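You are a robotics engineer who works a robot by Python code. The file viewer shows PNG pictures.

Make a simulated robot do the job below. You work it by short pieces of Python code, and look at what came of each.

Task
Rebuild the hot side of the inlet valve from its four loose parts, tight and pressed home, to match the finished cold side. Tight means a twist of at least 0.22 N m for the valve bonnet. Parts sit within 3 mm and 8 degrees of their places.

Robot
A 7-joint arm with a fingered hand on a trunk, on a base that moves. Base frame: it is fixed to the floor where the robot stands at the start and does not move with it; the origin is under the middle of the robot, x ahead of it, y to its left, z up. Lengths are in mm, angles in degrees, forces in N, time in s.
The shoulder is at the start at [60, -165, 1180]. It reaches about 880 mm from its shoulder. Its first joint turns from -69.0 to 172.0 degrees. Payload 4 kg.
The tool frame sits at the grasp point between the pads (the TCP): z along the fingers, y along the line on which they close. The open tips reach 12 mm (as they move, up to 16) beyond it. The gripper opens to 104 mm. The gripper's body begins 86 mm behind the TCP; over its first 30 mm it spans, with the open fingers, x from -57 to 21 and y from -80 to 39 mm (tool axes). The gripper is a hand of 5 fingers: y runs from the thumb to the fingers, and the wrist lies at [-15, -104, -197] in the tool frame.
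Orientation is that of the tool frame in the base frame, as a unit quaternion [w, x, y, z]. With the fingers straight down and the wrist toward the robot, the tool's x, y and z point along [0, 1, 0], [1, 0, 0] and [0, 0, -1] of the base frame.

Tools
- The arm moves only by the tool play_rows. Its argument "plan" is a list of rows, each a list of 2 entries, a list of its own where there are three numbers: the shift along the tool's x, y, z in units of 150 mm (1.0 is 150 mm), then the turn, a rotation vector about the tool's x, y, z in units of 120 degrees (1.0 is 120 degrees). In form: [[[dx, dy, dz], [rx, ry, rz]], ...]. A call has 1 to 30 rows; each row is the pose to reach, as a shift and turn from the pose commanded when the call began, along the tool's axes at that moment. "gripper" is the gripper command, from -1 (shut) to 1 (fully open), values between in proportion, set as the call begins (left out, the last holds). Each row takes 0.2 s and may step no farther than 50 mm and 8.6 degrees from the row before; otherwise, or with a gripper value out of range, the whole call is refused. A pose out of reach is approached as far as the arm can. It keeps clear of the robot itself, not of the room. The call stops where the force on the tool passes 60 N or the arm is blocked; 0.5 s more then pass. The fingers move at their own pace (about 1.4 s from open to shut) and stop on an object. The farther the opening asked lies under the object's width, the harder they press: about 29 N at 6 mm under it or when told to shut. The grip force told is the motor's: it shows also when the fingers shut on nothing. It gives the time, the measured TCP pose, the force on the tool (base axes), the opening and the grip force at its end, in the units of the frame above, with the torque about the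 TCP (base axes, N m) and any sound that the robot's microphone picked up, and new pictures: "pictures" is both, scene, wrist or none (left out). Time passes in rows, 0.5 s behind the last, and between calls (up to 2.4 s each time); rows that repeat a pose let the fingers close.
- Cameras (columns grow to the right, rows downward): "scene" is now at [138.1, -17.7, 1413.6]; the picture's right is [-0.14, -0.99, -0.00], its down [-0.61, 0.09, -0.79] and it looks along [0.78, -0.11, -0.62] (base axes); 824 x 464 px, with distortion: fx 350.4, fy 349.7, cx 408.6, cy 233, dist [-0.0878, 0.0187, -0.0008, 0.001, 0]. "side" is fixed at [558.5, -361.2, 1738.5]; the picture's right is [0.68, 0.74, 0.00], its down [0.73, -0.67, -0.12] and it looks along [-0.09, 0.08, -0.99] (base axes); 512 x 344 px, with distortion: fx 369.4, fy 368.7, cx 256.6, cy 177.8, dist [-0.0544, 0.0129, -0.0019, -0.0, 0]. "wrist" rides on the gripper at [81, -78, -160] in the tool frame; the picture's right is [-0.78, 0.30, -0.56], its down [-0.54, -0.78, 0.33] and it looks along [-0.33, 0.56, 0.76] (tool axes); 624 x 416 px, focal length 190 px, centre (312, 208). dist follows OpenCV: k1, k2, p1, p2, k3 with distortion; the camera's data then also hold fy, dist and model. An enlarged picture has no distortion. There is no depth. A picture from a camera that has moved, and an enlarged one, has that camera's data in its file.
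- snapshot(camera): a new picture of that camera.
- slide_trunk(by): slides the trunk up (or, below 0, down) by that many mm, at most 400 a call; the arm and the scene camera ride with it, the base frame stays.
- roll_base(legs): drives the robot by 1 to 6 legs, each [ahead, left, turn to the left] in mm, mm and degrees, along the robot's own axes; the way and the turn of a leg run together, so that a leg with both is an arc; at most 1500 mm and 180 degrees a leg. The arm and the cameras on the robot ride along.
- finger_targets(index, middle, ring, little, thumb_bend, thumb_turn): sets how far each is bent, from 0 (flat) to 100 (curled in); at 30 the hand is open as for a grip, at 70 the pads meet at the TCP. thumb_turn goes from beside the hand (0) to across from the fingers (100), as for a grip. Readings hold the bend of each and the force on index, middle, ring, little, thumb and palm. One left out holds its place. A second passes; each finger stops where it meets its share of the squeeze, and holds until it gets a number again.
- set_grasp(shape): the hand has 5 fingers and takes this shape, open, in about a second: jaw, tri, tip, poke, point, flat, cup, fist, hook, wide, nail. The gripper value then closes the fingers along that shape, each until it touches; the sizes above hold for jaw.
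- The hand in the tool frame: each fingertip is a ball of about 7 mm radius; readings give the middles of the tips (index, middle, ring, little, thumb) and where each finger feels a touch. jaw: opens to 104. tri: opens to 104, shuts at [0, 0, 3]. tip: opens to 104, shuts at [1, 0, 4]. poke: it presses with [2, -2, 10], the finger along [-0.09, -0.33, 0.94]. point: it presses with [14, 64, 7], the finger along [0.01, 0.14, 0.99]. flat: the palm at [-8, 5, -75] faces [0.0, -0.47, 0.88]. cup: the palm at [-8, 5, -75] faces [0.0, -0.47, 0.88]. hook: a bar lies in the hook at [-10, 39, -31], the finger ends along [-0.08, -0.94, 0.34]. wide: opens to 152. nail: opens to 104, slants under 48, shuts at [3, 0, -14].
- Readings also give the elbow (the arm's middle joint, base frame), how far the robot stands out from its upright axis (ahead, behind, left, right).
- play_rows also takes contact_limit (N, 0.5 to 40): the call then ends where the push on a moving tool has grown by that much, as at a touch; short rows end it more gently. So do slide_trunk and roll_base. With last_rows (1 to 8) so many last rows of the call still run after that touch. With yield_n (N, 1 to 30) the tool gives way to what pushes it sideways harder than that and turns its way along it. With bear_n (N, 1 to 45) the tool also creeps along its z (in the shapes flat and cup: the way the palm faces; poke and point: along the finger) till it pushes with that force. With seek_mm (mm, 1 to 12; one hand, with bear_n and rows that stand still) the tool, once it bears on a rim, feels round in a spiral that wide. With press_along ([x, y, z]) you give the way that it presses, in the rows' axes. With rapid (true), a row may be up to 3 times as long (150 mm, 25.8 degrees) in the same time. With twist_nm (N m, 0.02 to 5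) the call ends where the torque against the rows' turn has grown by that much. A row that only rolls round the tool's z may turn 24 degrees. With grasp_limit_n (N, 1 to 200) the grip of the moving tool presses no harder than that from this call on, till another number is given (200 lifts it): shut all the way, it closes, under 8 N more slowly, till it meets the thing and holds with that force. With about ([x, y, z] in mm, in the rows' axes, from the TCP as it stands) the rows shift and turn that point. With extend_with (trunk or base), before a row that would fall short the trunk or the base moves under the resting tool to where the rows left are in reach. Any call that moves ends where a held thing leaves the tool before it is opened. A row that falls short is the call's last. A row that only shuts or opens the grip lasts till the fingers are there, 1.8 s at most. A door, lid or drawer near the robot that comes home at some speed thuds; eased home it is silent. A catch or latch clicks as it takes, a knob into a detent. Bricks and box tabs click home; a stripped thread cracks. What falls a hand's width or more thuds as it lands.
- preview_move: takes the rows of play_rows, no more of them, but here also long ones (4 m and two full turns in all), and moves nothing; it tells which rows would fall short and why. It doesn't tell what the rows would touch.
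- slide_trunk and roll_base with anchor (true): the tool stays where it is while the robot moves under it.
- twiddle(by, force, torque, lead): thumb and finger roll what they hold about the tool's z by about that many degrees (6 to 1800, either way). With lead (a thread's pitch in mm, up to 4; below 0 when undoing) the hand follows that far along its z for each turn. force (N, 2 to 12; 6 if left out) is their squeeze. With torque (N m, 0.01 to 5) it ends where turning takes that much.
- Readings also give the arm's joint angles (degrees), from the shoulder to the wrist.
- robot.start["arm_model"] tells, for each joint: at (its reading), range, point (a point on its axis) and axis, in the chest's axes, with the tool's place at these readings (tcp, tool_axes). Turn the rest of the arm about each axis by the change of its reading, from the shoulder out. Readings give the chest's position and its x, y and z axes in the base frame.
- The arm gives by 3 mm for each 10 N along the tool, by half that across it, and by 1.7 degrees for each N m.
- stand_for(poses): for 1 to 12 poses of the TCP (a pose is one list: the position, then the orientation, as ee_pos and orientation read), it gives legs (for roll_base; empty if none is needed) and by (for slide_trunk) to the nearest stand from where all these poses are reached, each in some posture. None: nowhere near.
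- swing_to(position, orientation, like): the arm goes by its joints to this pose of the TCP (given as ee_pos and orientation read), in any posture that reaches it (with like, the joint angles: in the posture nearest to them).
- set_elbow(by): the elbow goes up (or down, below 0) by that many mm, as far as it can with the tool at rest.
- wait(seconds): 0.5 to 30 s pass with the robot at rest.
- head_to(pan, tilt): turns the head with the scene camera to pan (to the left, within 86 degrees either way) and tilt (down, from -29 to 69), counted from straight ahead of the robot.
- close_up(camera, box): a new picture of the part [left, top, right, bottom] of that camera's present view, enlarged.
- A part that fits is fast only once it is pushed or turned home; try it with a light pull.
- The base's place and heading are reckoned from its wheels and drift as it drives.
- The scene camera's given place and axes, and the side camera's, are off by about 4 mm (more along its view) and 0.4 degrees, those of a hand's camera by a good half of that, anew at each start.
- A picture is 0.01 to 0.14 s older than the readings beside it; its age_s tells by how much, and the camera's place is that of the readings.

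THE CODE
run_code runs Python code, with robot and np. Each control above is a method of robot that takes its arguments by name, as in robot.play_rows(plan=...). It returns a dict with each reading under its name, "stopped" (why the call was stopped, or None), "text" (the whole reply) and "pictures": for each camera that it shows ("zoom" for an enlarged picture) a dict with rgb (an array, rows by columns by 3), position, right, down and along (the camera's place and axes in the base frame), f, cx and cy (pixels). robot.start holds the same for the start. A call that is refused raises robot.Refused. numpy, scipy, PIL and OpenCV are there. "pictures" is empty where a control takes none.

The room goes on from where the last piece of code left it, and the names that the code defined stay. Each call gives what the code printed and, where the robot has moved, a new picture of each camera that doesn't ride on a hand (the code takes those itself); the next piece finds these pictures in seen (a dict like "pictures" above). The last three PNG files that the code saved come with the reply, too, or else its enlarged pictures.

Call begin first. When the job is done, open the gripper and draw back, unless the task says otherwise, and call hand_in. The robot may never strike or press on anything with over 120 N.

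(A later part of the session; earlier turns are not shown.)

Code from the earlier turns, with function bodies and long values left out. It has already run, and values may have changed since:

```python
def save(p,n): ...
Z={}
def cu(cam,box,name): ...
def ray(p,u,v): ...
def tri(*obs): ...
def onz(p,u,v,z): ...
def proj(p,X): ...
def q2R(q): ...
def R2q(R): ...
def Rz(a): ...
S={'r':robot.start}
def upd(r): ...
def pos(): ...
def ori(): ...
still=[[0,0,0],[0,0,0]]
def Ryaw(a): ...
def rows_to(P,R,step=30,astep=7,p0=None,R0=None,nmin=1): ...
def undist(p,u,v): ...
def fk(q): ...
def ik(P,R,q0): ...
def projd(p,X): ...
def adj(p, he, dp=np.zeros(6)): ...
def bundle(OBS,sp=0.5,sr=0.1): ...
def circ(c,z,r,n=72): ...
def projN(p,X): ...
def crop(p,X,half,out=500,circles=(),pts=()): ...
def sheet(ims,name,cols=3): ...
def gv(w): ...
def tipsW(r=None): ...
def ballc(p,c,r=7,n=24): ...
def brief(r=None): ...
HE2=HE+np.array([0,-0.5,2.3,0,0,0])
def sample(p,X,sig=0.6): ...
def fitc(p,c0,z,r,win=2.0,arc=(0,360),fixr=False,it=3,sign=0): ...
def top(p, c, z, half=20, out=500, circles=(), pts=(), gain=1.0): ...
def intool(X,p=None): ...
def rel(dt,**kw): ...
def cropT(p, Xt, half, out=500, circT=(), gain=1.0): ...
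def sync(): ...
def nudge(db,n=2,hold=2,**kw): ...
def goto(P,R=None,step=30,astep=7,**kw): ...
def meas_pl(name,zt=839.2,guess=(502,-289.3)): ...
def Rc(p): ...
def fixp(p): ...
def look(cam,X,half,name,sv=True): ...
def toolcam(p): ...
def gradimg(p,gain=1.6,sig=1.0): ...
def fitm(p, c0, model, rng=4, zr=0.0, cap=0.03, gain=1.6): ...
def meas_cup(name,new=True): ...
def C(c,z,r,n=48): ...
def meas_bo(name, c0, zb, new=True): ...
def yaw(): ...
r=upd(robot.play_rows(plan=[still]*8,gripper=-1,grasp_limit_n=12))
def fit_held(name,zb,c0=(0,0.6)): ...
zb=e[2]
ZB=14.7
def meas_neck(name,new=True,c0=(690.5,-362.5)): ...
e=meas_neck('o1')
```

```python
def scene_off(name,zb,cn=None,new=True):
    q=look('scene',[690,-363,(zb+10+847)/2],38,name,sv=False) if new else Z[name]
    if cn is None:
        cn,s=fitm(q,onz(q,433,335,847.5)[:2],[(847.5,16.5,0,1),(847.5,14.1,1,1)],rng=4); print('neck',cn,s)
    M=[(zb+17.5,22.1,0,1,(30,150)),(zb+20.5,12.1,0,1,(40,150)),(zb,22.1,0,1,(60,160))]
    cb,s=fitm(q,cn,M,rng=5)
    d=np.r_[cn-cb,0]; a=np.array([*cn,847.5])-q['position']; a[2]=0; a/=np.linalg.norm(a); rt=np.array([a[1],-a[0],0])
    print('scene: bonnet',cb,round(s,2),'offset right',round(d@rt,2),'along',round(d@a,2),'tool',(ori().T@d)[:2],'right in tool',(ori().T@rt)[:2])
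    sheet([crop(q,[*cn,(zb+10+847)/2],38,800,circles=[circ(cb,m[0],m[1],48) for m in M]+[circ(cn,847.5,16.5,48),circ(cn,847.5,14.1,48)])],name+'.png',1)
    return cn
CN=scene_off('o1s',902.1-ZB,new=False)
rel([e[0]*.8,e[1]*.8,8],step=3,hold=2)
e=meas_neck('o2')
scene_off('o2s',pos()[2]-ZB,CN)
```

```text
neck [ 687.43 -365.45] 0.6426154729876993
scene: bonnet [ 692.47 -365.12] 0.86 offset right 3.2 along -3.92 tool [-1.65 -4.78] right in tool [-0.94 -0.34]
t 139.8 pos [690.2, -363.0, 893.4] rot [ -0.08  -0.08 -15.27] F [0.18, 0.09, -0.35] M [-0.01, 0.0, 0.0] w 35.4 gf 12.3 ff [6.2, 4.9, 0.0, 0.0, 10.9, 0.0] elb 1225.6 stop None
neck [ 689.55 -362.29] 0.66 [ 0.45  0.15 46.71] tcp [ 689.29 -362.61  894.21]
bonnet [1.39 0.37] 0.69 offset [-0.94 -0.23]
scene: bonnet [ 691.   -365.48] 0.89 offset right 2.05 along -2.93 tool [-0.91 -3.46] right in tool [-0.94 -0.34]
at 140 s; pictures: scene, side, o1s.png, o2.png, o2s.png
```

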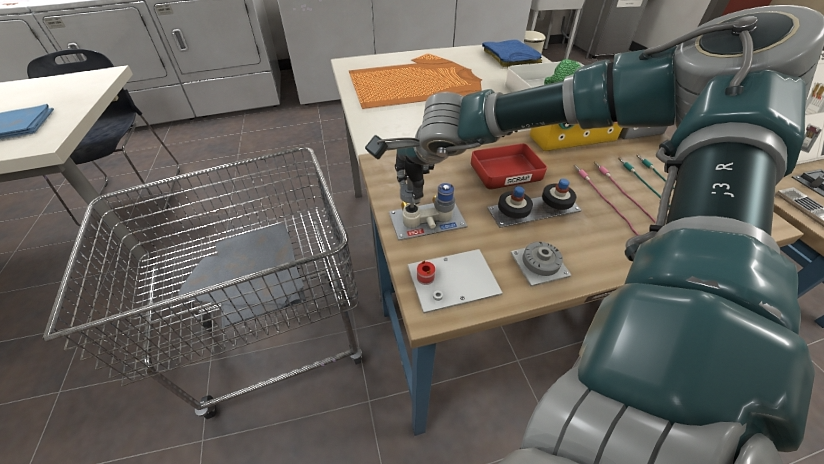

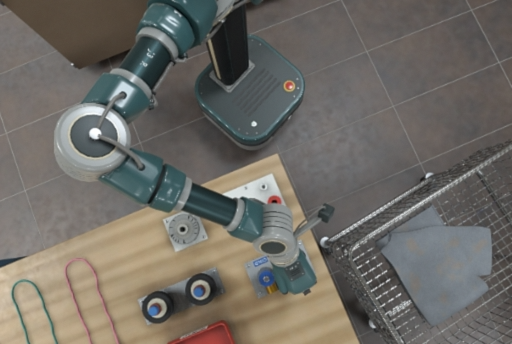

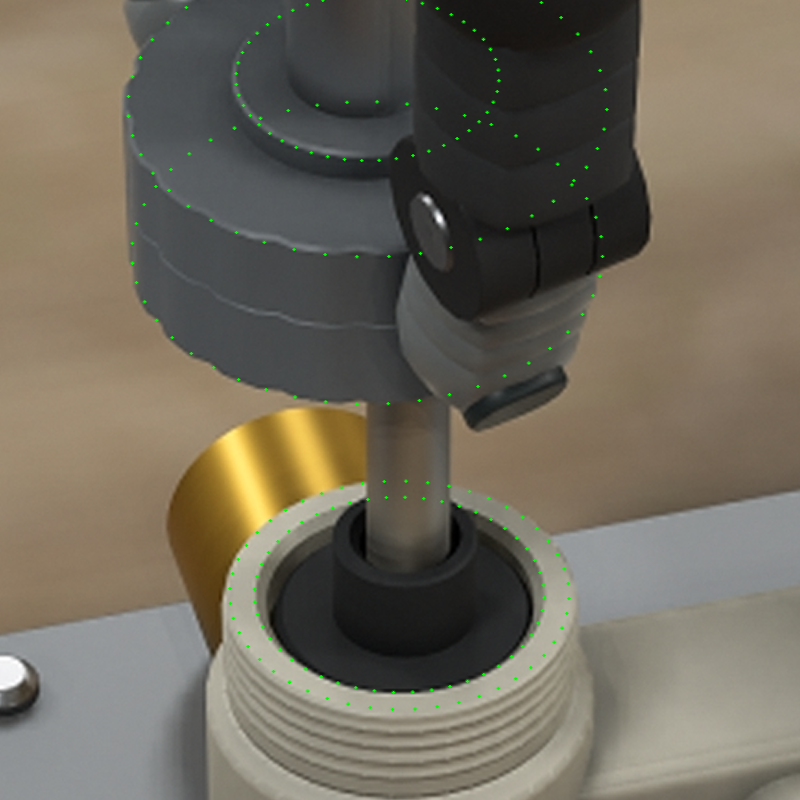

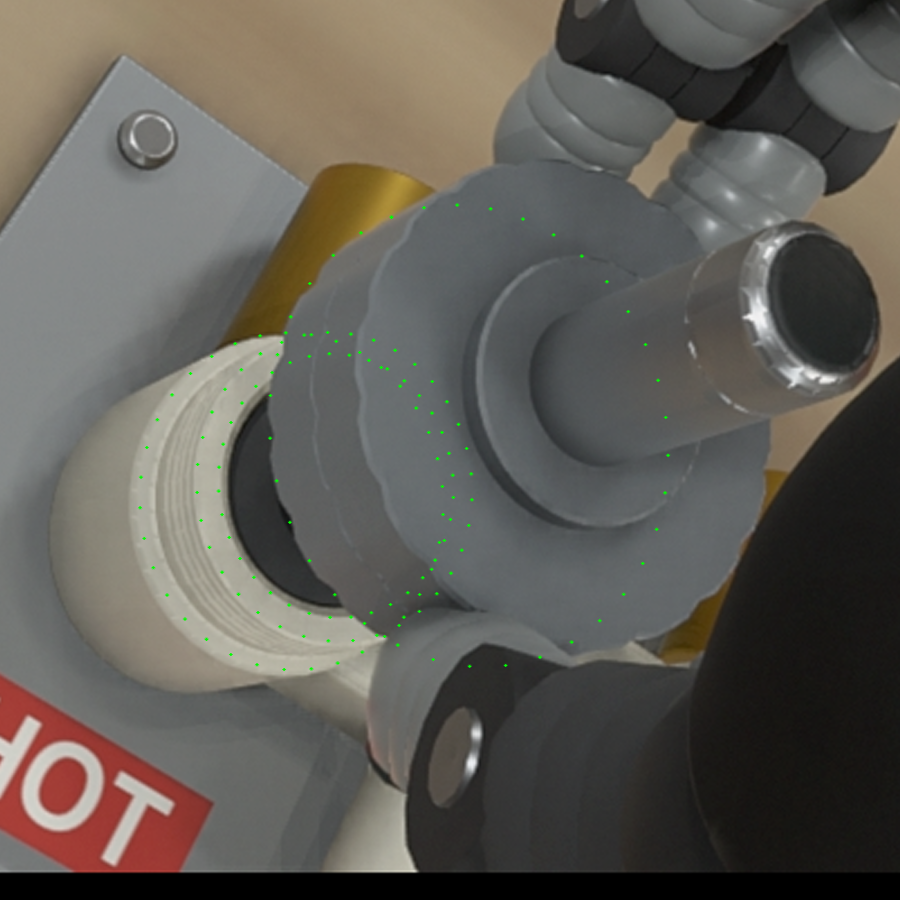

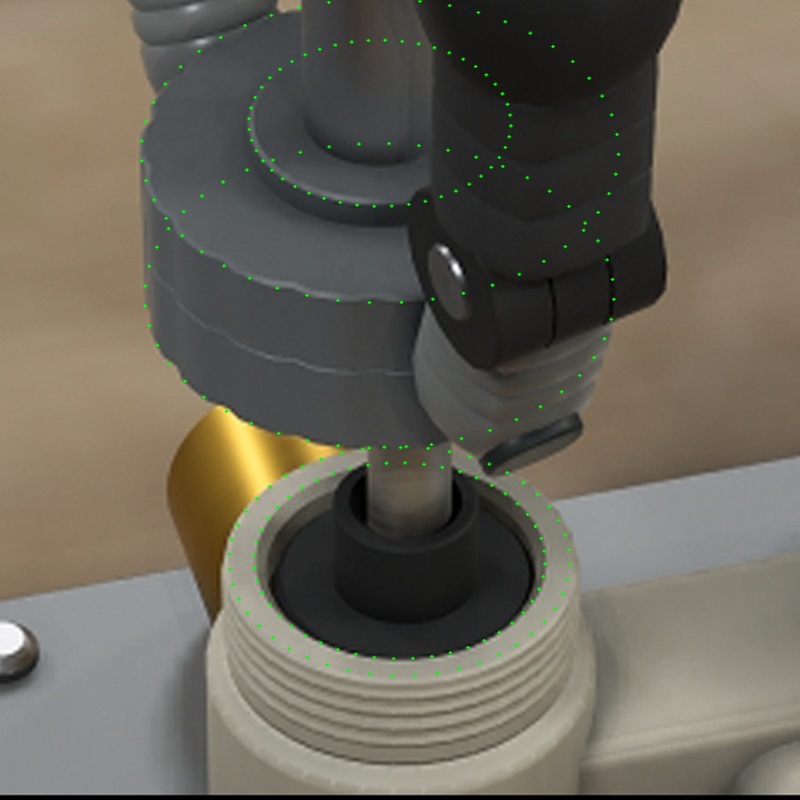

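```python
rel([-2.1,0.7,0],hold=2)
rel([0,0,10],step=2,hold=2,contact_limit=1.5)
e=meas_neck('o3')
scene_off('o3s',pos()[2]-ZB,CN)
```

```text
t 140.5 pos [689.3, -366.0, 893.5] rot [ -0.08  -0.08 -15.27] F [-0.11, 0.31, -0.22] M [0.0, -0.01, -0.01] w 35.4 gf 12.4 ff [6.2, 4.8, 0.0, 0.0, 10.9, 0.0] elb 1230.1 stop None
t 142.1 pos [690.7, -364.7, 884.0] rot [ -0.24   0.08 -15.27] F [-0.39, 0.53, -0.95] M [-0.01, 0.01, 0.0] w 35.4 gf 11.9 ff [6.1, 4.9, 0.1, 0.1, 11.0, 0.0] elb 1226.8 stop None
neck [ 689.65 -362.61] 0.79 [ 2.65 -0.67 35.72] tcp [ 689.59 -365.24  883.23]
bonnet [1.39 0.41] 0.7 offset [ 1.26 -1.08]
scene: bonnet [ 690.53 -367.41] 0.88 offset right 0.2 along -3.67 tool [ 1.07 -3.51] right in tool [-0.94 -0.34]
at 142 s; pictures: scene, side, o3.png, o3s.png
```

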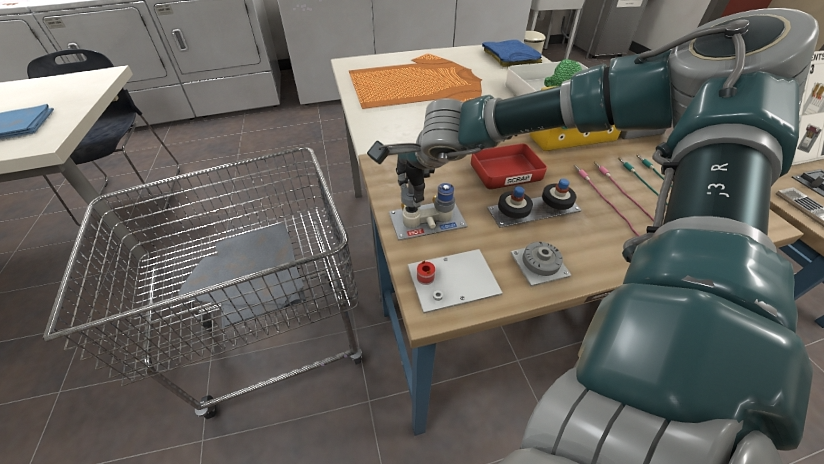

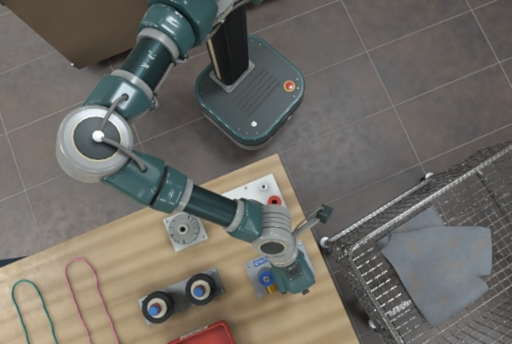

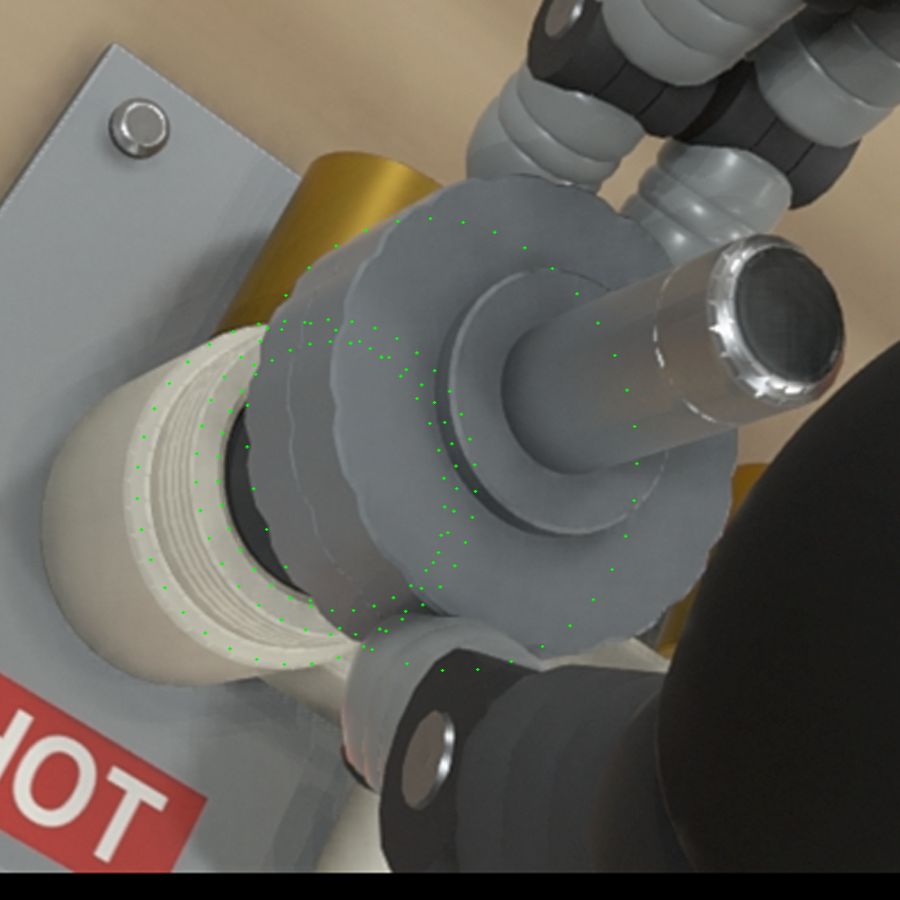

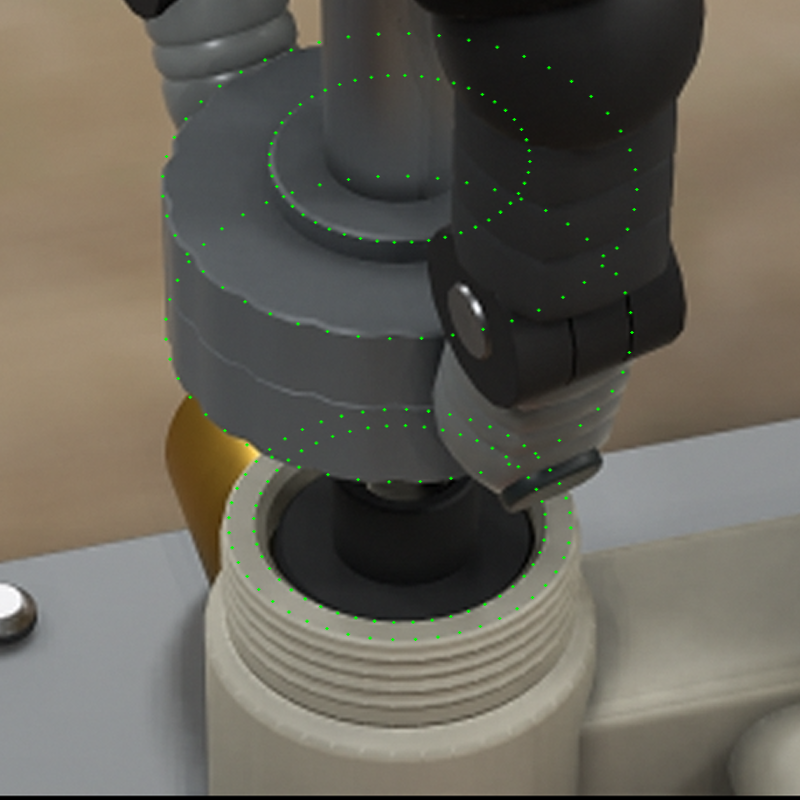

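```python
rel([-0.3,0.3,14],step=1,hold=1,contact_limit=2)
e=meas_neck('o4')
scene_off('o4s',pos()[2]-ZB,CN)
```

```text
t 145.5 pos [688.8, -365.5, 869.8] rot [ -0.16   0.   -15.27] F [-0.7, -0.1, -0.1] M [0.02, 0.01, 0.03] w 35.4 gf 11.6 ff [6.2, 5.0, 0.1, 0.0, 10.8, 0.1] elb 1221.7 stop None
neck [ 686.46 -359.07] 0.58 [ 6.32 -1.76 21.81] tcp [ 686.54 -365.6   869.32]
bonnet [1.42 0.36] 0.67 offset [ 4.9  -2.12]
scene: bonnet [ 687.57 -366.98] 0.88 offset right -1.16 along -1.0 tool [ 1.43 -0.53] right in tool [-0.94 -0.34]
at 146 s; pictures: scene, side, o4.png, o4s.png
```

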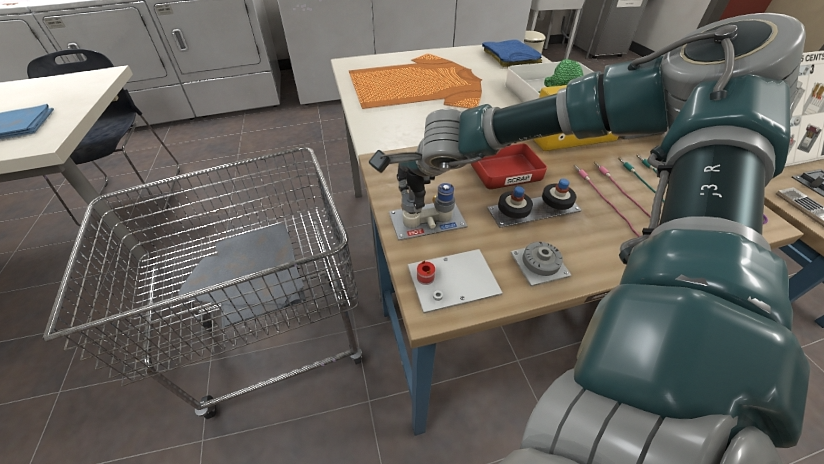

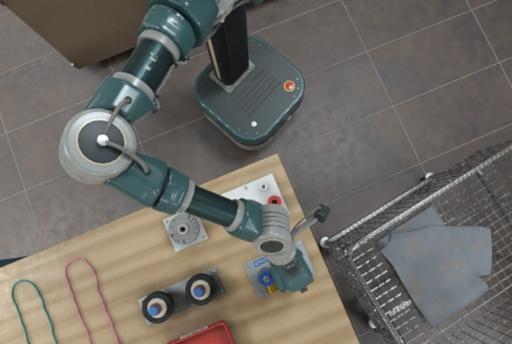

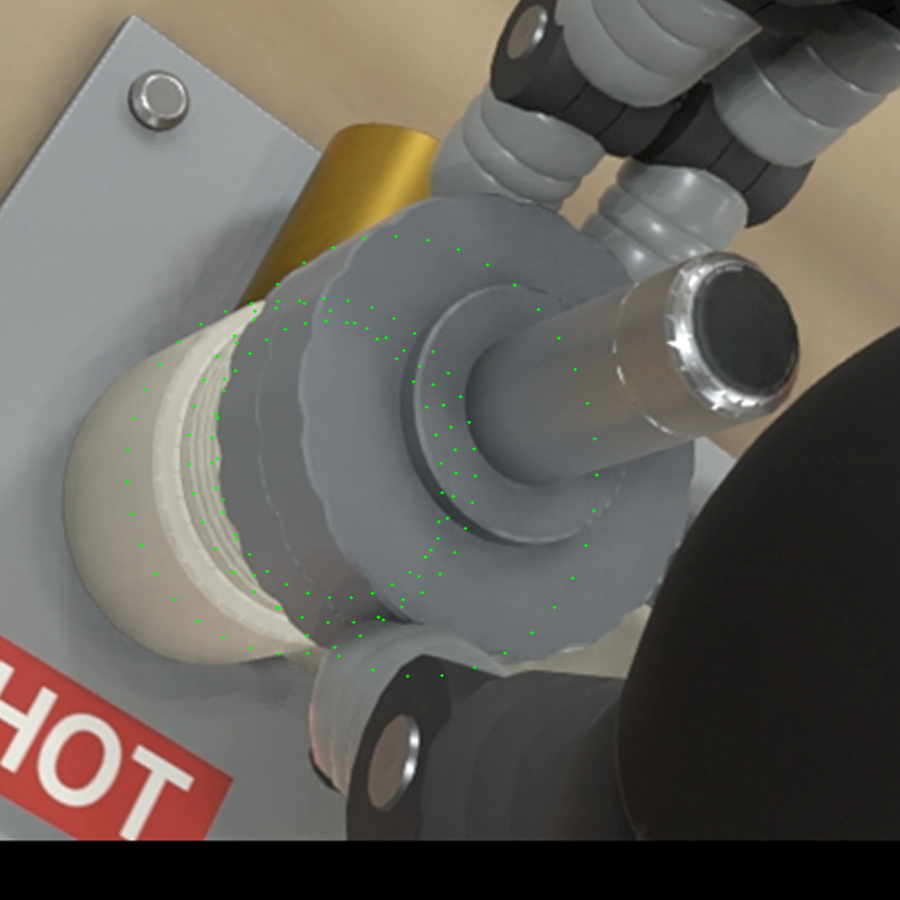

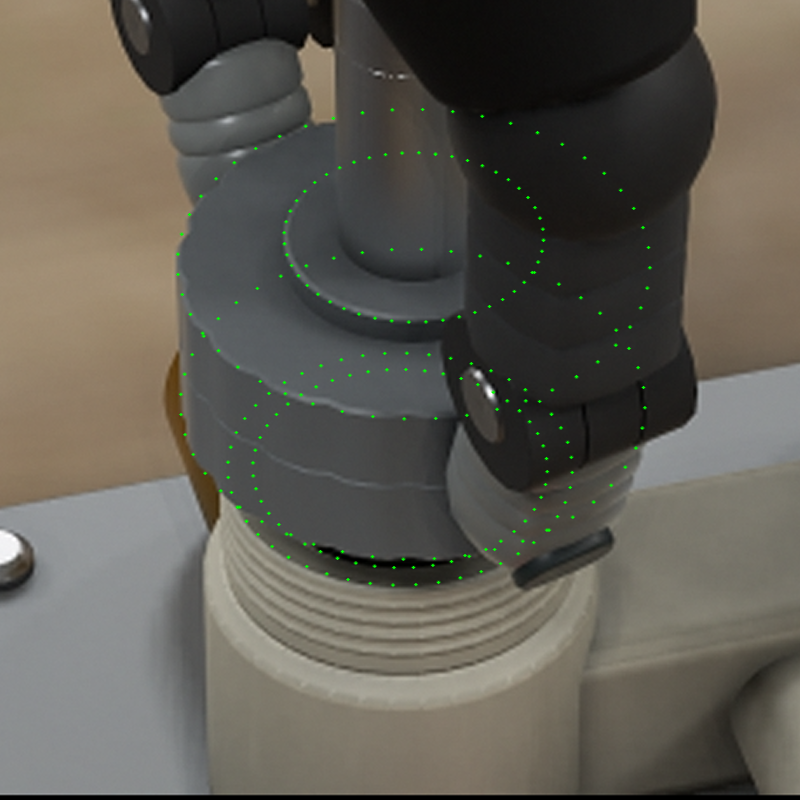

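```python
y=yaw(); arc=(int(y+85),int(y+195))
for n,cn in [('o1',(689.53,-362.53)),('o2',(689.55,-362.29)),('o3',(689.65,-362.61))]:
    x=adj(Z[n],HE2)
    print(n,fitc(x,cn,836,19.3,win=0.8,arc=arc),fitc(x,cn,807,19.3,win=1.2,arc=arc,fixr=True)[0][:2]-cn,fitc(x,[737,-346.5],808.5,2.7,win=1.5)[0][:2]-cn)
x=adj(Z['o4'],HE2)
c,s=fitm(x,(688,-363),[(836,19.3,-1,1,arc),(807,19.3,0,1,arc)],rng=3.5); print(c,s,intool([*c,847.5],x))
for n in ['o2','o3']:
    x=adj(Z[n],HE2); c,s=fitm(x,(688,-363),[(836,19.3,-1,1,arc),(807,19.3,0,1,arc)],rng=3.5); print(c,s,intool([*c,847.5],x))
```

```text
o1 (array([ 689.23, -361.73,  836.  ]), np.float64(18.553839576323607), 1.0) [ 0.48 -1.13] [48.1  15.81]
o2 (array([ 688.94, -361.61,  836.  ]), np.float64(18.61566107300608), 1.0) [ 0.46 -1.21] [47.91 15.76]
o3 (array([ 689.07, -361.49,  836.  ]), np.float64(18.50420848349881), 1.0) [ 0.27 -0.99] [47.73 16.05]
[ 689.03 -363.22] 0.5192133380647407 [ 3.    1.8  21.81]
[ 689.38 -362.29] 0.529528115914739 [ 0.41 -0.01 46.71]
[ 690.15 -362.62] 0.5827513044742324 [ 2.77 -0.19 35.72]
at 146 s; pictures: none, as the robot has not moved
```

```python
def align(name):
    y=yaw(); arc=(int(y+85),int(y+195))
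    q=look('wrist',[690,-363,(pos()[2]+835)/2],48,name,sv=False); x=adj(q,HE2); t=toolcam(q)
    c,s=fitm(x,(689.5,-362.8),[(836,19.3,-1,1,arc),(807,19.3,0,1,arc)],rng=3); ct=intool([*c,847.5],x)
    b,s2=fitm(t,(1.4,0.4),[(ZB-17.5,22.1,0,1),(ZB-20.5,12.1,0,1),(ZB,22.1,0,1,(-110,20))],rng=1.5)
    w=ct[:2]-b; print('wrist: neck',ct,round(s,2),'bonnet',b,round(s2,2),'off',w)
    zb=pos()[2]-ZB
    q=look('scene',[690,-363,(zb+10+847)/2],38,name+'s')
    M=[(zb+17.5,22.1,0,1,(30,150)),(zb+20.5,12.1,0,1,(40,150)),(zb,22.1,0,1,(60,160))]
    cb,s=fitm(q,CN,M,rng=5)
    d=np.r_[CN-cb,0]; a=np.array([*CN,847.5])-q['position']; a[2]=0; a/=np.linalg.norm(a); rt=np.array([a[1],-a[0],0])
    sol=np.linalg.solve(np.array([[1,1],(ori().T@rt)[:2]]),[w.sum()-0.4,d@rt])
    print('scene right',round(d@rt,2),'along',round(d@a,2),'-> offset in tool',sol)
    return sol
rel([0.3,1.8,0],hold=2)
e=align('o5')
```

```text
t 146.5 pos [690.7, -365.0, 868.7] rot [ -0.16   0.   -15.27] F [0.28, 0.06, -0.35] M [-0.01, -0.01, 0.0] w 35.4 gf 11.5 ff [6.6, 4.7, 0.0, 0.1, 11.0, 0.0] elb 1221.5 stop None
wrist: neck [ 1.98 -0.67 22.35] 0.63 bonnet [1.56 0.47] 0.69 off [ 0.42 -1.13]
scene right 0.98 along -4.5 -> offset in tool [-1.   -0.11]
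at 147 s; pictures: scene, side, o5s.png
```

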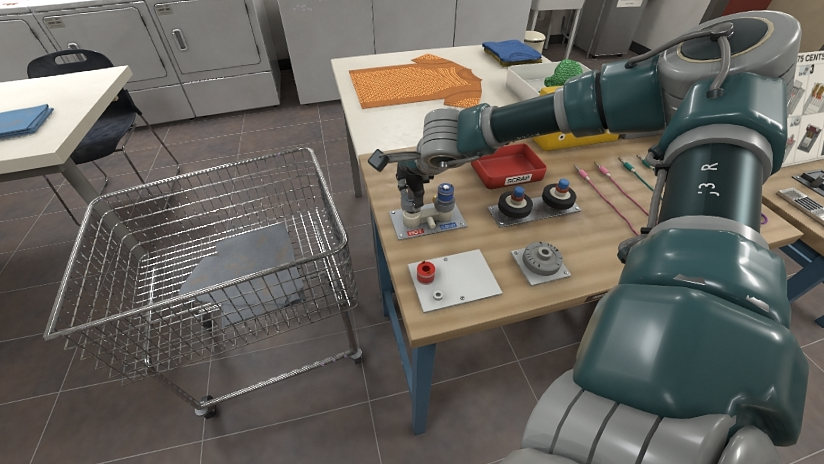

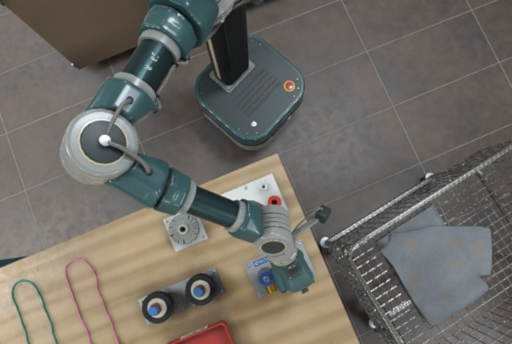

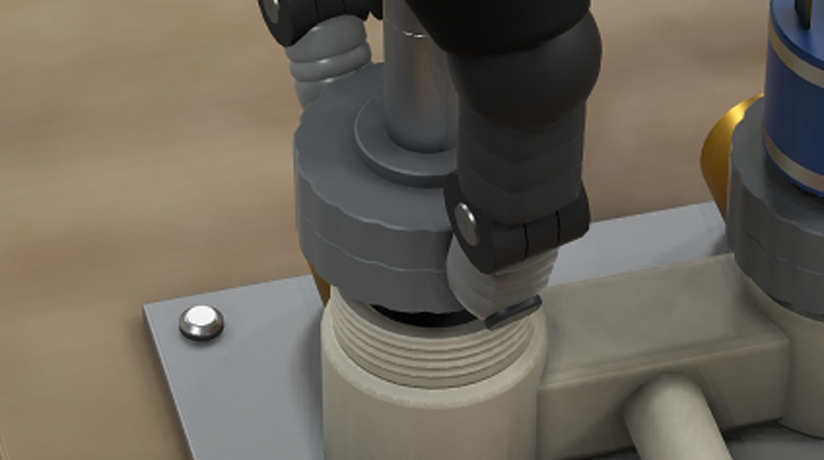

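```python
rel([-0.5,0,6],step=1,hold=1,contact_limit=2.5)
e=align('o6')
if not S['r']['stopped'] and np.linalg.norm(e)<1.6:
    rel([e[0]*.5,e[1]*.5,12],step=1,contact_limit=3)
    e=align('o7')
```

```text
t 148.3 pos [691.7, -365.7, 864.1] rot [ -0.08  -0.08 -15.11] F [-0.3, -0.1, 0.3] M [0.03, 0.0, 0.01] w 35.4 gf 12.1 ff [6.6, 4.6, 0.0, 0.0, 11.0, 0.0] elb 1223.6 stop None
wrist: neck [ 2.57 -1.85 15.36] 0.55 bonnet [1.6 0.5] 0.67 off [ 0.97 -2.36]
scene right 0.9 along -4.24 -> offset in tool [-0.47 -1.32]
t 151.2 pos [691.2, -366.7, 856.0] rot [ -0.16  -0.16 -15.11] F [-0.9, 2.7, 0.8] M [-0.03, -0.09, -0.03] w 35.9 gf 11.6 ff [6.3, 4.5, 0.0, 0.1, 11.2, 0.1] elb 1216.8 stop stopped in row 12: the force on the tool changed by as much as was asked; the commanded pose now lies on the row's line, as far along as the tool got
wrist: neck [ 3.57 -2.19  6.89] 0.35 bonnet [ 1.48 -0.18] 0.65 off [ 2.09 -2.01]
scene right -0.14 along -2.5 -> offset in tool [ 0.43 -0.75]
at 151 s; pictures: scene, side, o6s.png, o7s.png
```

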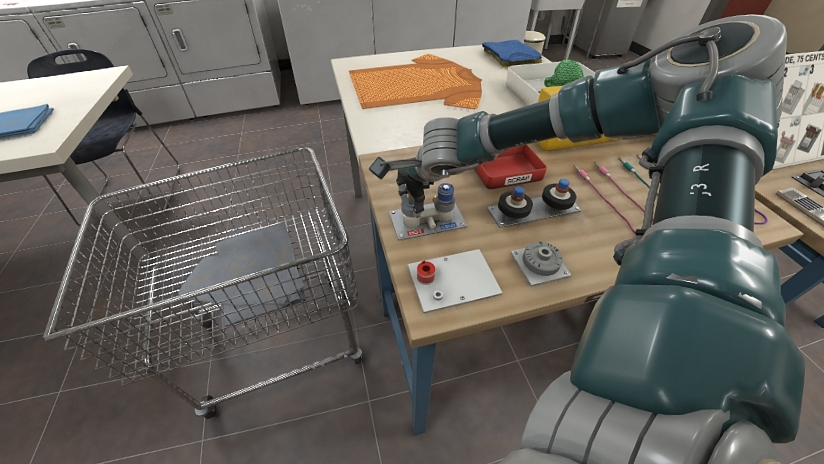

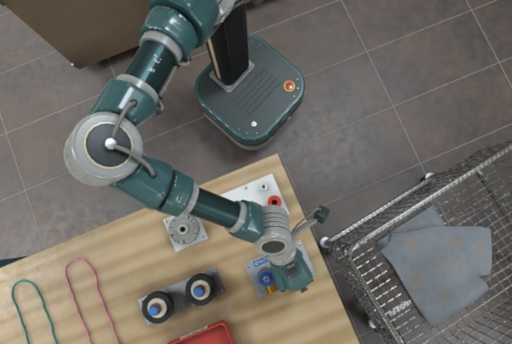

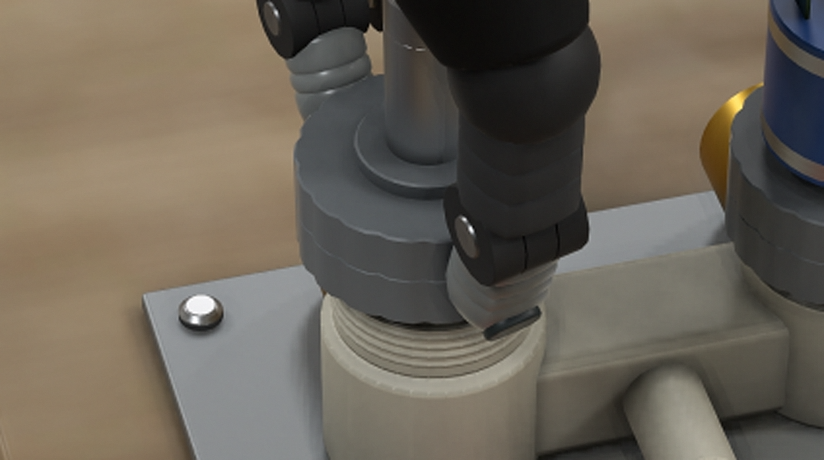

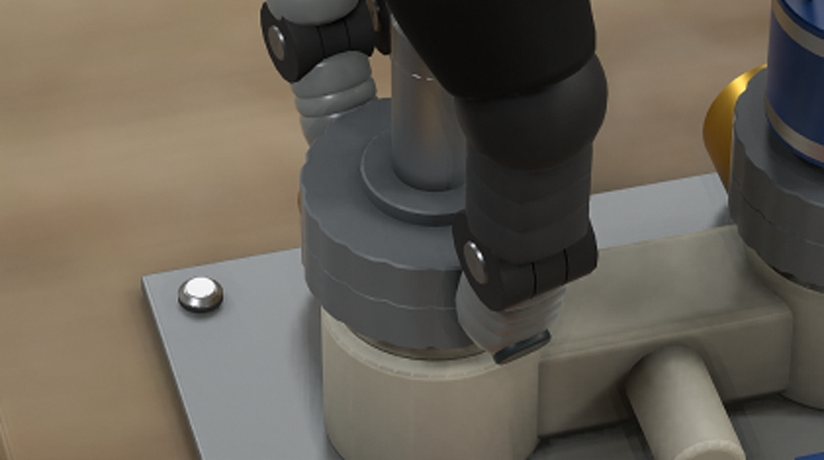

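```python
r=nudge([-0.3,0.9,0],n=1,hold=3)
rel([0,0,6],step=0.5,contact_limit=4)
r=upd(robot.wait(seconds=1)); brief(); print(r['text'])
q=look('scene',[678,-398,855],48,'o8s')
```

```text
t 152.0 pos [690.9, -366.3, 855.9] rot [ -0.08  -0.08 -15.37] F [1.28, -1.21, 1.6] M [-0.06, -0.1, 0.0] w 35.9 gf 12.3 ff [7.5, 6.0, 0.1, 0.0, 10.9, 0.0] elb 1216.8 stop None
t 154.1 pos [690.8, -366.5, 856.0] rot [ -0.08  -0.08 -15.27] F [1.3, -1.5, 1.5] M [-0.02, -0.08, 0.03] w 35.0 gf 11.8 ff [7.5, 5.5, 0.1, 0.0, 10.6, 0.0] elb 1218.1 stop stopped in row 8: the force on the tool changed by as much as was asked; the commanded pose now lies on the row's line, as far along as the tool got
t 155.1 pos [690.8, -366.5, 856.0] rot [ -0.08  -0.08 -15.27] F [1.49, -1.76, 1.28] M [-0.02, -0.08, 0.01] w 35.2 gf 12.6 ff [7.4, 5.4, 0.0, 0.1, 10.7, 0.0] elb 1221.6 stop None
t: 155.1
ee_pos: [690.8, -366.5, 856.0]
orientation: [0.001, 0.795, 0.607, 0.0]
wrist_force: [1.1, -1.2, 0.8]
mean force: [1.49, -1.76, 1.28]
moment: [-0.02, -0.08, 0.01]
width: 35.2
grasp_force: 12.6
shape: tri
bend: [57.0, 58.0, 100.0, 100.0, 55.0, 100.0]
finger forces: [7.4, 5.4, 0.0, 0.1, 10.7, 0.0]
fingertips: [[8.6, 24.5, 4.3], [-8.9, 23.3, 3.3], [-25.0, -3.6, -65.1], [-37.3, -6.8, -69.9], [-0.1, -27.4, 3.0]]
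touch: [[8.1, 20.5, 5.4], [-6.3, 20.0, 5.5], -, -, [1.7, -20.9, 2.7]]
joint angles: [-44.7, 113.6, 17.6, 102.2, -120.4, 36.9, -108.6]
elbow: [328.1, -451.5, 1221.6]
trunk travel left (down, up): [-626.0, 284.0]
robot x, y, heading: [112.0, 4.9, 5.1]
stands out: [599.0, 240.0, 240.0, 553.0]
chest position: [116.3, -0.6, 1131.0]
chest axes: [[0.9962, 0.0874, -0.002], [-0.0874, 0.9962, 0.0041], [0.0024, -0.0039, 1.0]]
head pan, tilt: [-39.9, 46.0]
at 155 s; pictures: scene, side, o8s.png
```

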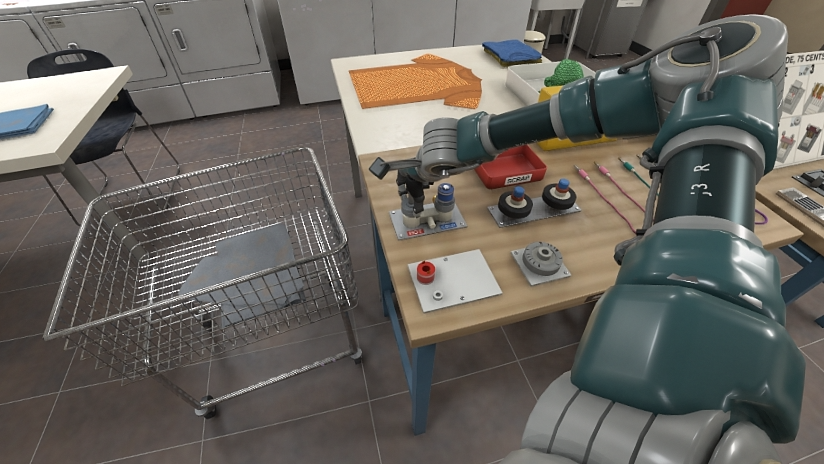

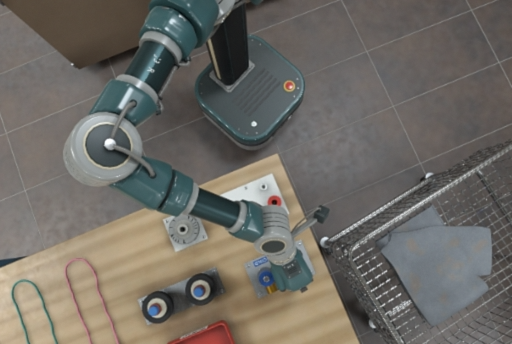

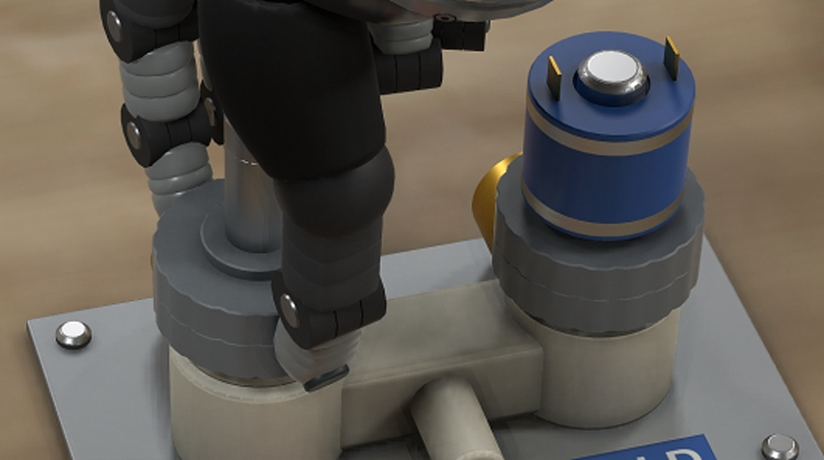

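```python
def turn(deg,step=5,twist=0.15,bear=4,about=(0.8,-0.3,0),hold=0,**kw):
    n=int(np.ceil(abs(deg)/step)); rows=[[[0,0,0],[0,0,deg*k/n/120]] for k in range(1,n+1)]; rows+=[rows[-1]]*hold
    t=robot.preview_move(plan=rows)['text']
    if not t.startswith('every row is in reach'): print(t[:300]); raise RuntimeError('preview short')
    a=dict(kw)
    if bear: a['bear_n']=bear
    if twist: a['twist_nm']=twist
    r=upd(robot.play_rows(plan=rows,about=list(about),**a)); brief(); sync(); return r
r=turn(50); print(r['text'])
q=look('scene',[678,-398,855],48,'o9s')
q=look('wrist',[690,-363,860],45,'o9')
```

```text
t 157.5 pos [689.0, -364.6, 854.8] rot [ -0.17  -0.17 -64.93] F [0.0, 0.1, 2.5] M [-0.07, 0.01, 0.0] w 35.2 gf 11.9 ff [7.1, 5.4, 0.1, 0.1, 11.1, 0.1] elb 1236.7 stop None
t: 157.5
ee_pos: [689.0, -364.6, 854.8]
orientation: [0.002, 0.976, 0.217, 0.0]
wrist_force: [0.0, 0.1, 2.5]
moment: [-0.07, 0.01, 0.0]
width: 35.2
grasp_force: 11.9
shape: tri
bend: [57.0, 58.0, 100.0, 100.0, 55.0, 100.0]
finger forces: [7.1, 5.4, 0.1, 0.1, 11.1, 0.1]
fingertips: [[8.6, 24.5, 4.3], [-8.9, 23.3, 3.3], [-25.0, -3.6, -65.1], [-37.3, -6.8, -69.9], [-0.1, -27.4, 3.0]]
touch: [[9.4, 20.7, 5.0], [-7.2, 19.1, 4.8], -, -, [0.8, -21.5, 3.1]]
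joint angles: [-55.7, 127.9, 26.0, 98.3, -112.1, 66.4, -60.5]
elbow: [401.8, -399.9, 1236.7]
joints allow a turn about the tool's z of: [60.0, -60.0]
trunk travel left (down, up): [-626.0, 284.0]
robot x, y, heading: [111.9, 5.0, 5.1]
stands out: [577.0, 240.0, 240.0, 511.0]
chest position: [116.6, 0.5, 1131.0]
chest axes: [[0.9962, 0.0876, -0.0021], [-0.0876, 0.9962, 0.0031], [0.0023, -0.0029, 1.0]]
head pan, tilt: [-39.9, 46.0]
at 157 s; pictures: scene, side, o9s.png, o9.png
```

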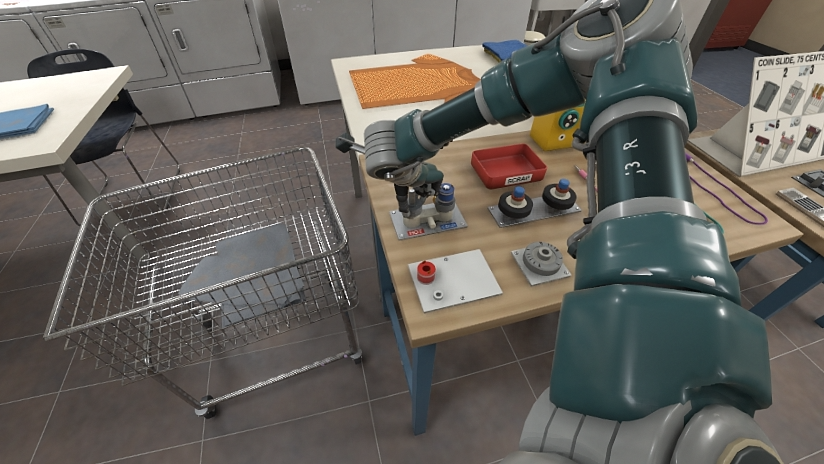

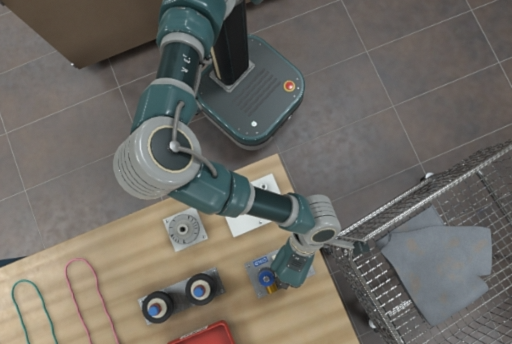

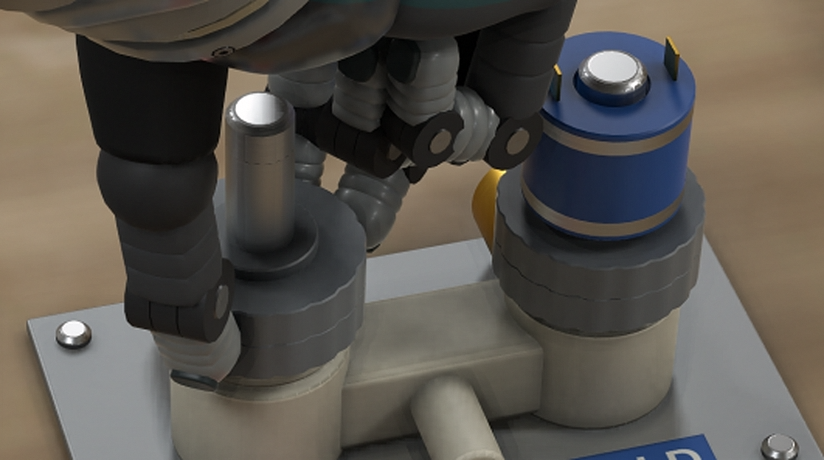

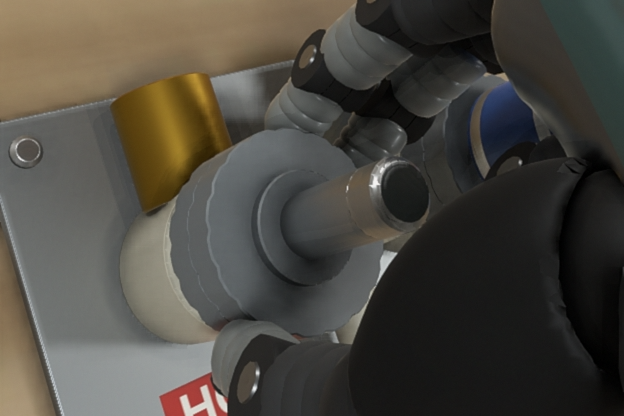

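```python
q=Z['o9s']
for uv in [(512,145),(436,138)]:
    o,d=ray(q,*uv)
    for xt in [-45,-50,-55]:
        ot=ori().T@(o-pos()); dt=ori().T@d; s=(xt-ot[0])/dt[0]; print(uv,xt,'tool',ot+s*dt,'world',o+s*d)
print('cold top in this pic',proj(q,[665.7,-432.2,890.8]),'(seen 612,66)')
look('side',[678,-398,880],60,'o9side')
look('wrist',[670,-415,895],40,'o9w')
```

```text
(512, 145) -45 tool [-45.    27.43 -30.67] world [ 659.84 -408.4   885.62]
(512, 145) -50 tool [-50.    16.37 -40.82] world [ 650.61 -400.46  895.72]
(512, 145) -55 tool [-55.     5.32 -50.96] world [ 641.39 -392.52  905.83]
(436, 138) -45 tool [-45.    -7.8  -58.08] world [ 644.88 -376.38  912.88]
(436, 138) -50 tool [-50.   -18.1  -67.63] world [ 635.98 -369.13  922.4 ]
(436, 138) -55 tool [-55.   -28.39 -77.18] world [ 627.08 -361.89  931.91]
cold top in this pic [587.51  67.17] (seen 612,66)
at 157 s; pictures: o9side.png, o9w.png
```

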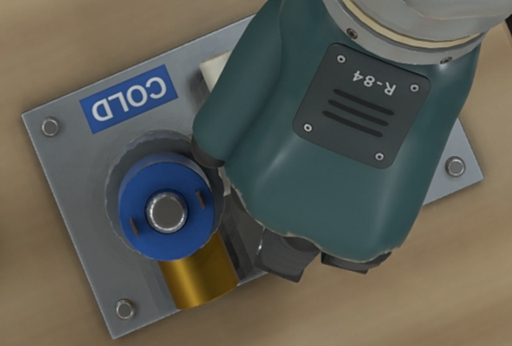

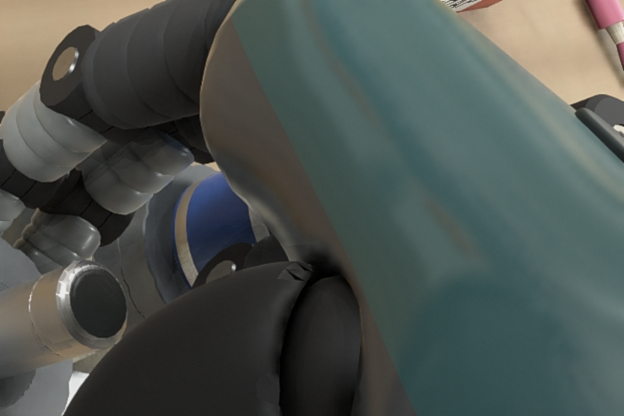

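```python
TOT=[50.]
def regrip(to=-8,force=12,z=None):
    r=upd(robot.play_rows(plan=[still]*4,gripper=gv(54))); sync()
    y=yaw(); deg=y-to   # negative: back
    n=int(np.ceil(abs(deg)/6)); rows=[[[0,0,0],[0,0,deg*k/n/120]] for k in range(1,n+1)]; rows+=[rows[-1]]
    t=robot.preview_move(plan=rows)['text']
    if not t.startswith('every row is in reach'): print(t[:300]); raise RuntimeError('preview short')
    r=upd(robot.play_rows(plan=rows,contact_limit=3)); sync(); brief()
    if r['stopped']: raise RuntimeError('touched on the way back')
def centre(name,zb):
    q=look('wrist',[690,-363,zb+25],42,name,sv=False); x=adj(q,HE2); y=yaw()
    M=[(zb+52.6,5.3,1,1),(zb+17.5,22.1,0,1),(zb+20.5,12.1,0,1),(zb,22.1,0,1,(y+90,y+190))]
    c,s=fitm(x,pos()[:2],M,rng=4); e=intool([*c,zb],x); print('bonnet',c,round(s,2),'in tool',e)
    return e,s
regrip()
e,s=centre('r1',840.5)
q=look('scene',[678,-398,855],48,'r1s')
```

```text
t 162.5 pos [687.5, -366.0, 854.2] rot [ 0.24  0.08 -8.19] F [-0.3, 0.6, -0.4] M [0.0, -0.01, 0.01] w 53.8 gf 0.0 ff [0.0, 0.0, 0.0, 0.1, 0.0, 0.0] elb 1226.0 stop None
bonnet [ 690.31 -364.37] 0.77 in tool [ 1.    2.2  14.11]
at 163 s; pictures: scene, side, r1s.png
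```

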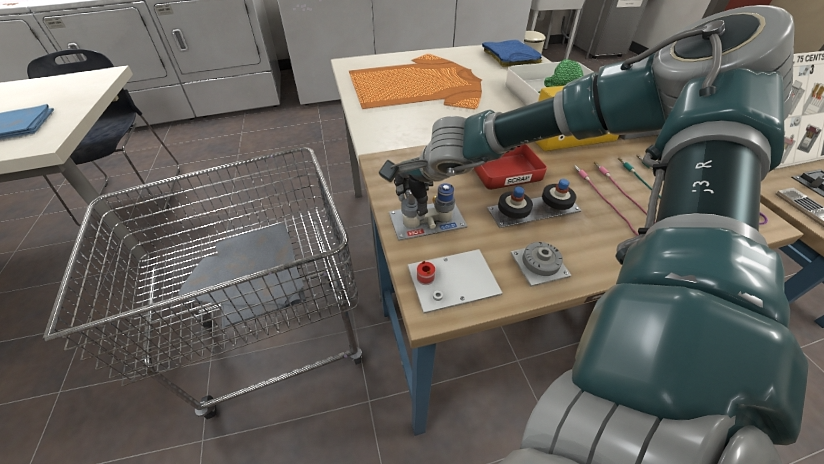

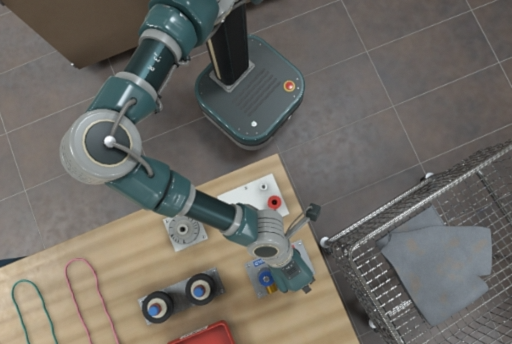

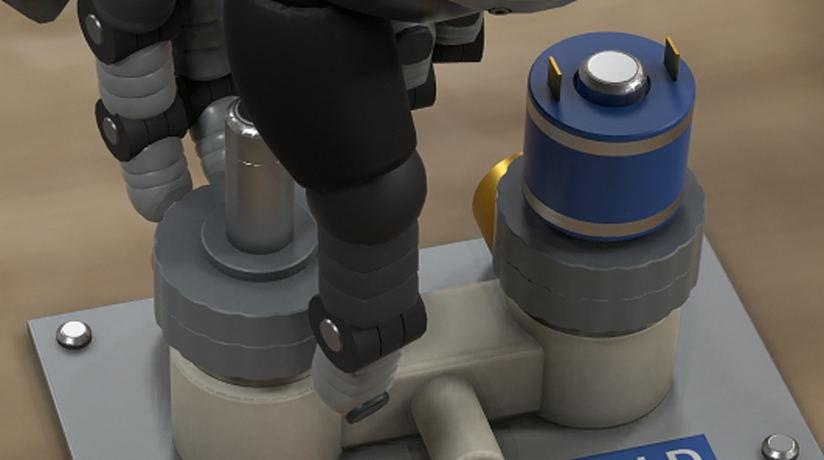

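```python
def height(name,new=True):
    # bonnet height relative to the cold bonnet, from the scene camera
    q=look('scene',[678,-398,855],48,name,sv=False) if new else Z[name]
    cc,s=fitm(q,(663.0,-435.5),[(838,22.1,0,1,(70,220)),(855.5,22.1,0,1,(70,220))],rng=3)
    ch=cc+np.array([690.47-665.66,-363.57+432.17])
    g=[]
    c,s2=fitm(q,ch,[(840,22.1,0,1,(60,130)),(857.5,22.1,0,1,(40,130)),(860.5,12.1,0,1,(40,130))],rng=4)
    a=np.array([*ch,850])-q['position']; k=-a[2]/np.linalg.norm(a[:2]); a=a[:2]/np.linalg.norm(a[:2])
    dz=2+k*((c-ch)@a); print('height over cold %.2f'%dz,'lat %.2f'%((c-ch)@[a[1],-a[0]]),round(s,2),round(s2,2)); return dz
def stroke(i,twist=0.15,force=12,deg=60,zt=854.3,step=5):
    e,s=centre('r%d'%i,840)
    d=np.array([np.clip(e[0]-0.9,-3,3)*.8,np.clip(e[1]-0.4,-3,3)*.8,np.clip(pos()[2]-zt,-2,2)*.7]) if s>0.45 else np.zeros(3)
    r=nudge(ori()@d,n=1,hold=1)
    r=upd(robot.play_rows(plan=[still]*5,gripper=-1,grasp_limit_n=force)); brief(); sync()
    y0=yaw(); r=turn(deg,twist=twist,step=step); TOT.append(y0-yaw()); print('turned',round(y0-yaw(),1),'total',round(sum(TOT)),r.get('sound'),[k for k in r if 'sound' in k or 'heard' in k])
    return r
height('r1s',False)
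for i in (2,3):
    r=stroke(i)
    if r['stopped']: break
    regrip(); height('h%d'%i)
save(Z['h%d'%i] if 'h%d'%i in Z else look('scene',[678,-398,855],48,'x'),'a.png')
```

```text
height over cold 4.23 lat -2.21 0.68 0.83
bonnet [ 690.51 -364.67] 0.77 in tool [ 0.74  2.45 14.61]
t 163.3 pos [691.0, -364.7, 854.5] rot [ 0.16  0.16 -8.19] F [0.0, 0.9, 0.5] M [-0.02, 0.01, -0.01] w 53.8 gf 0.1 ff [0.0, 0.0, 0.0, 0.0, 0.0, 0.0] elb 1226.4 stop None
t 165.5 pos [691.4, -365.0, 854.4] rot [ 0.16  0.   -8.19] F [1.04, -0.3, 0.02] M [-0.01, -0.02, 0.02] w 35.9 gf 8.7 ff [5.9, 4.1, 0.1, 0.0, 8.4, 0.0] elb 1226.4 stop None
t 168.3 pos [688.5, -364.4, 853.8] rot [  0.09  -0.26 -67.85] F [-2.1, -0.8, 3.4] M [-0.09, -0.02, 0.0] w 35.4 gf 11.9 ff [7.3, 5.2, 0.1, 0.1, 12.3, 0.0] elb 1239.9 stop None
turned 59.7 total 110 None []
t 172.6 pos [689.4, -364.8, 852.4] rot [-0.41  0.08 -8.11] F [-0.1, -0.3, 0.4] M [-0.02, 0.01, 0.0] w 53.8 gf 0.1 ff [0.1, 0.0, 0.1, 0.0, 0.0, 0.1] elb 1232.4 stop None
height over cold 3.94 lat -2.24 0.69 0.84
bonnet [ 689.88 -364.26] 0.75 in tool [ 0.87  1.88 12.11]
t 173.1 pos [691.0, -364.2, 852.7] rot [-0.24 -0.08 -8.19] F [-0.5, 0.2, 0.0] M [-0.03, 0.01, 0.02] w 53.8 gf 0.0 ff [0.0, 0.0, 0.1, 0.1, 0.0, 0.0] elb 1231.7 stop None
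t 175.2 pos [691.1, -364.2, 852.7] rot [-0.24 -0.08 -8.19] F [0.4, 0.25, 0.04] M [0.0, 0.03, 0.05] w 35.4 gf 11.8 ff [6.3, 5.6, 0.0, 0.1, 11.7, 0.1] elb 1231.7 stop None
t 178.0 pos [689.5, -364.9, 851.0] rot [  0.26  -0.43 -68.21] F [0.9, -0.5, 3.6] M [-0.04, -0.02, 0.02] w 35.5 gf 11.7 ff [6.5, 6.1, 0.0, 0.0, 12.0, 0.0] elb 1242.6 stop None
turned 60.0 total 170 None []
t 182.8 pos [688.3, -364.5, 850.0] rot [-0.08  0.08 -7.87] F [-0.2, -0.4, 0.7] M [-0.01, -0.01, 0.02] w 54.4 gf 0.1 ff [0.1, 0.0, 0.0, 0.0, 0.1, 0.0] elb 1240.4 stop None
height over cold 3.53 lat -2.26 0.68 0.86
at 183 s; pictures: scene, side, a.png
```

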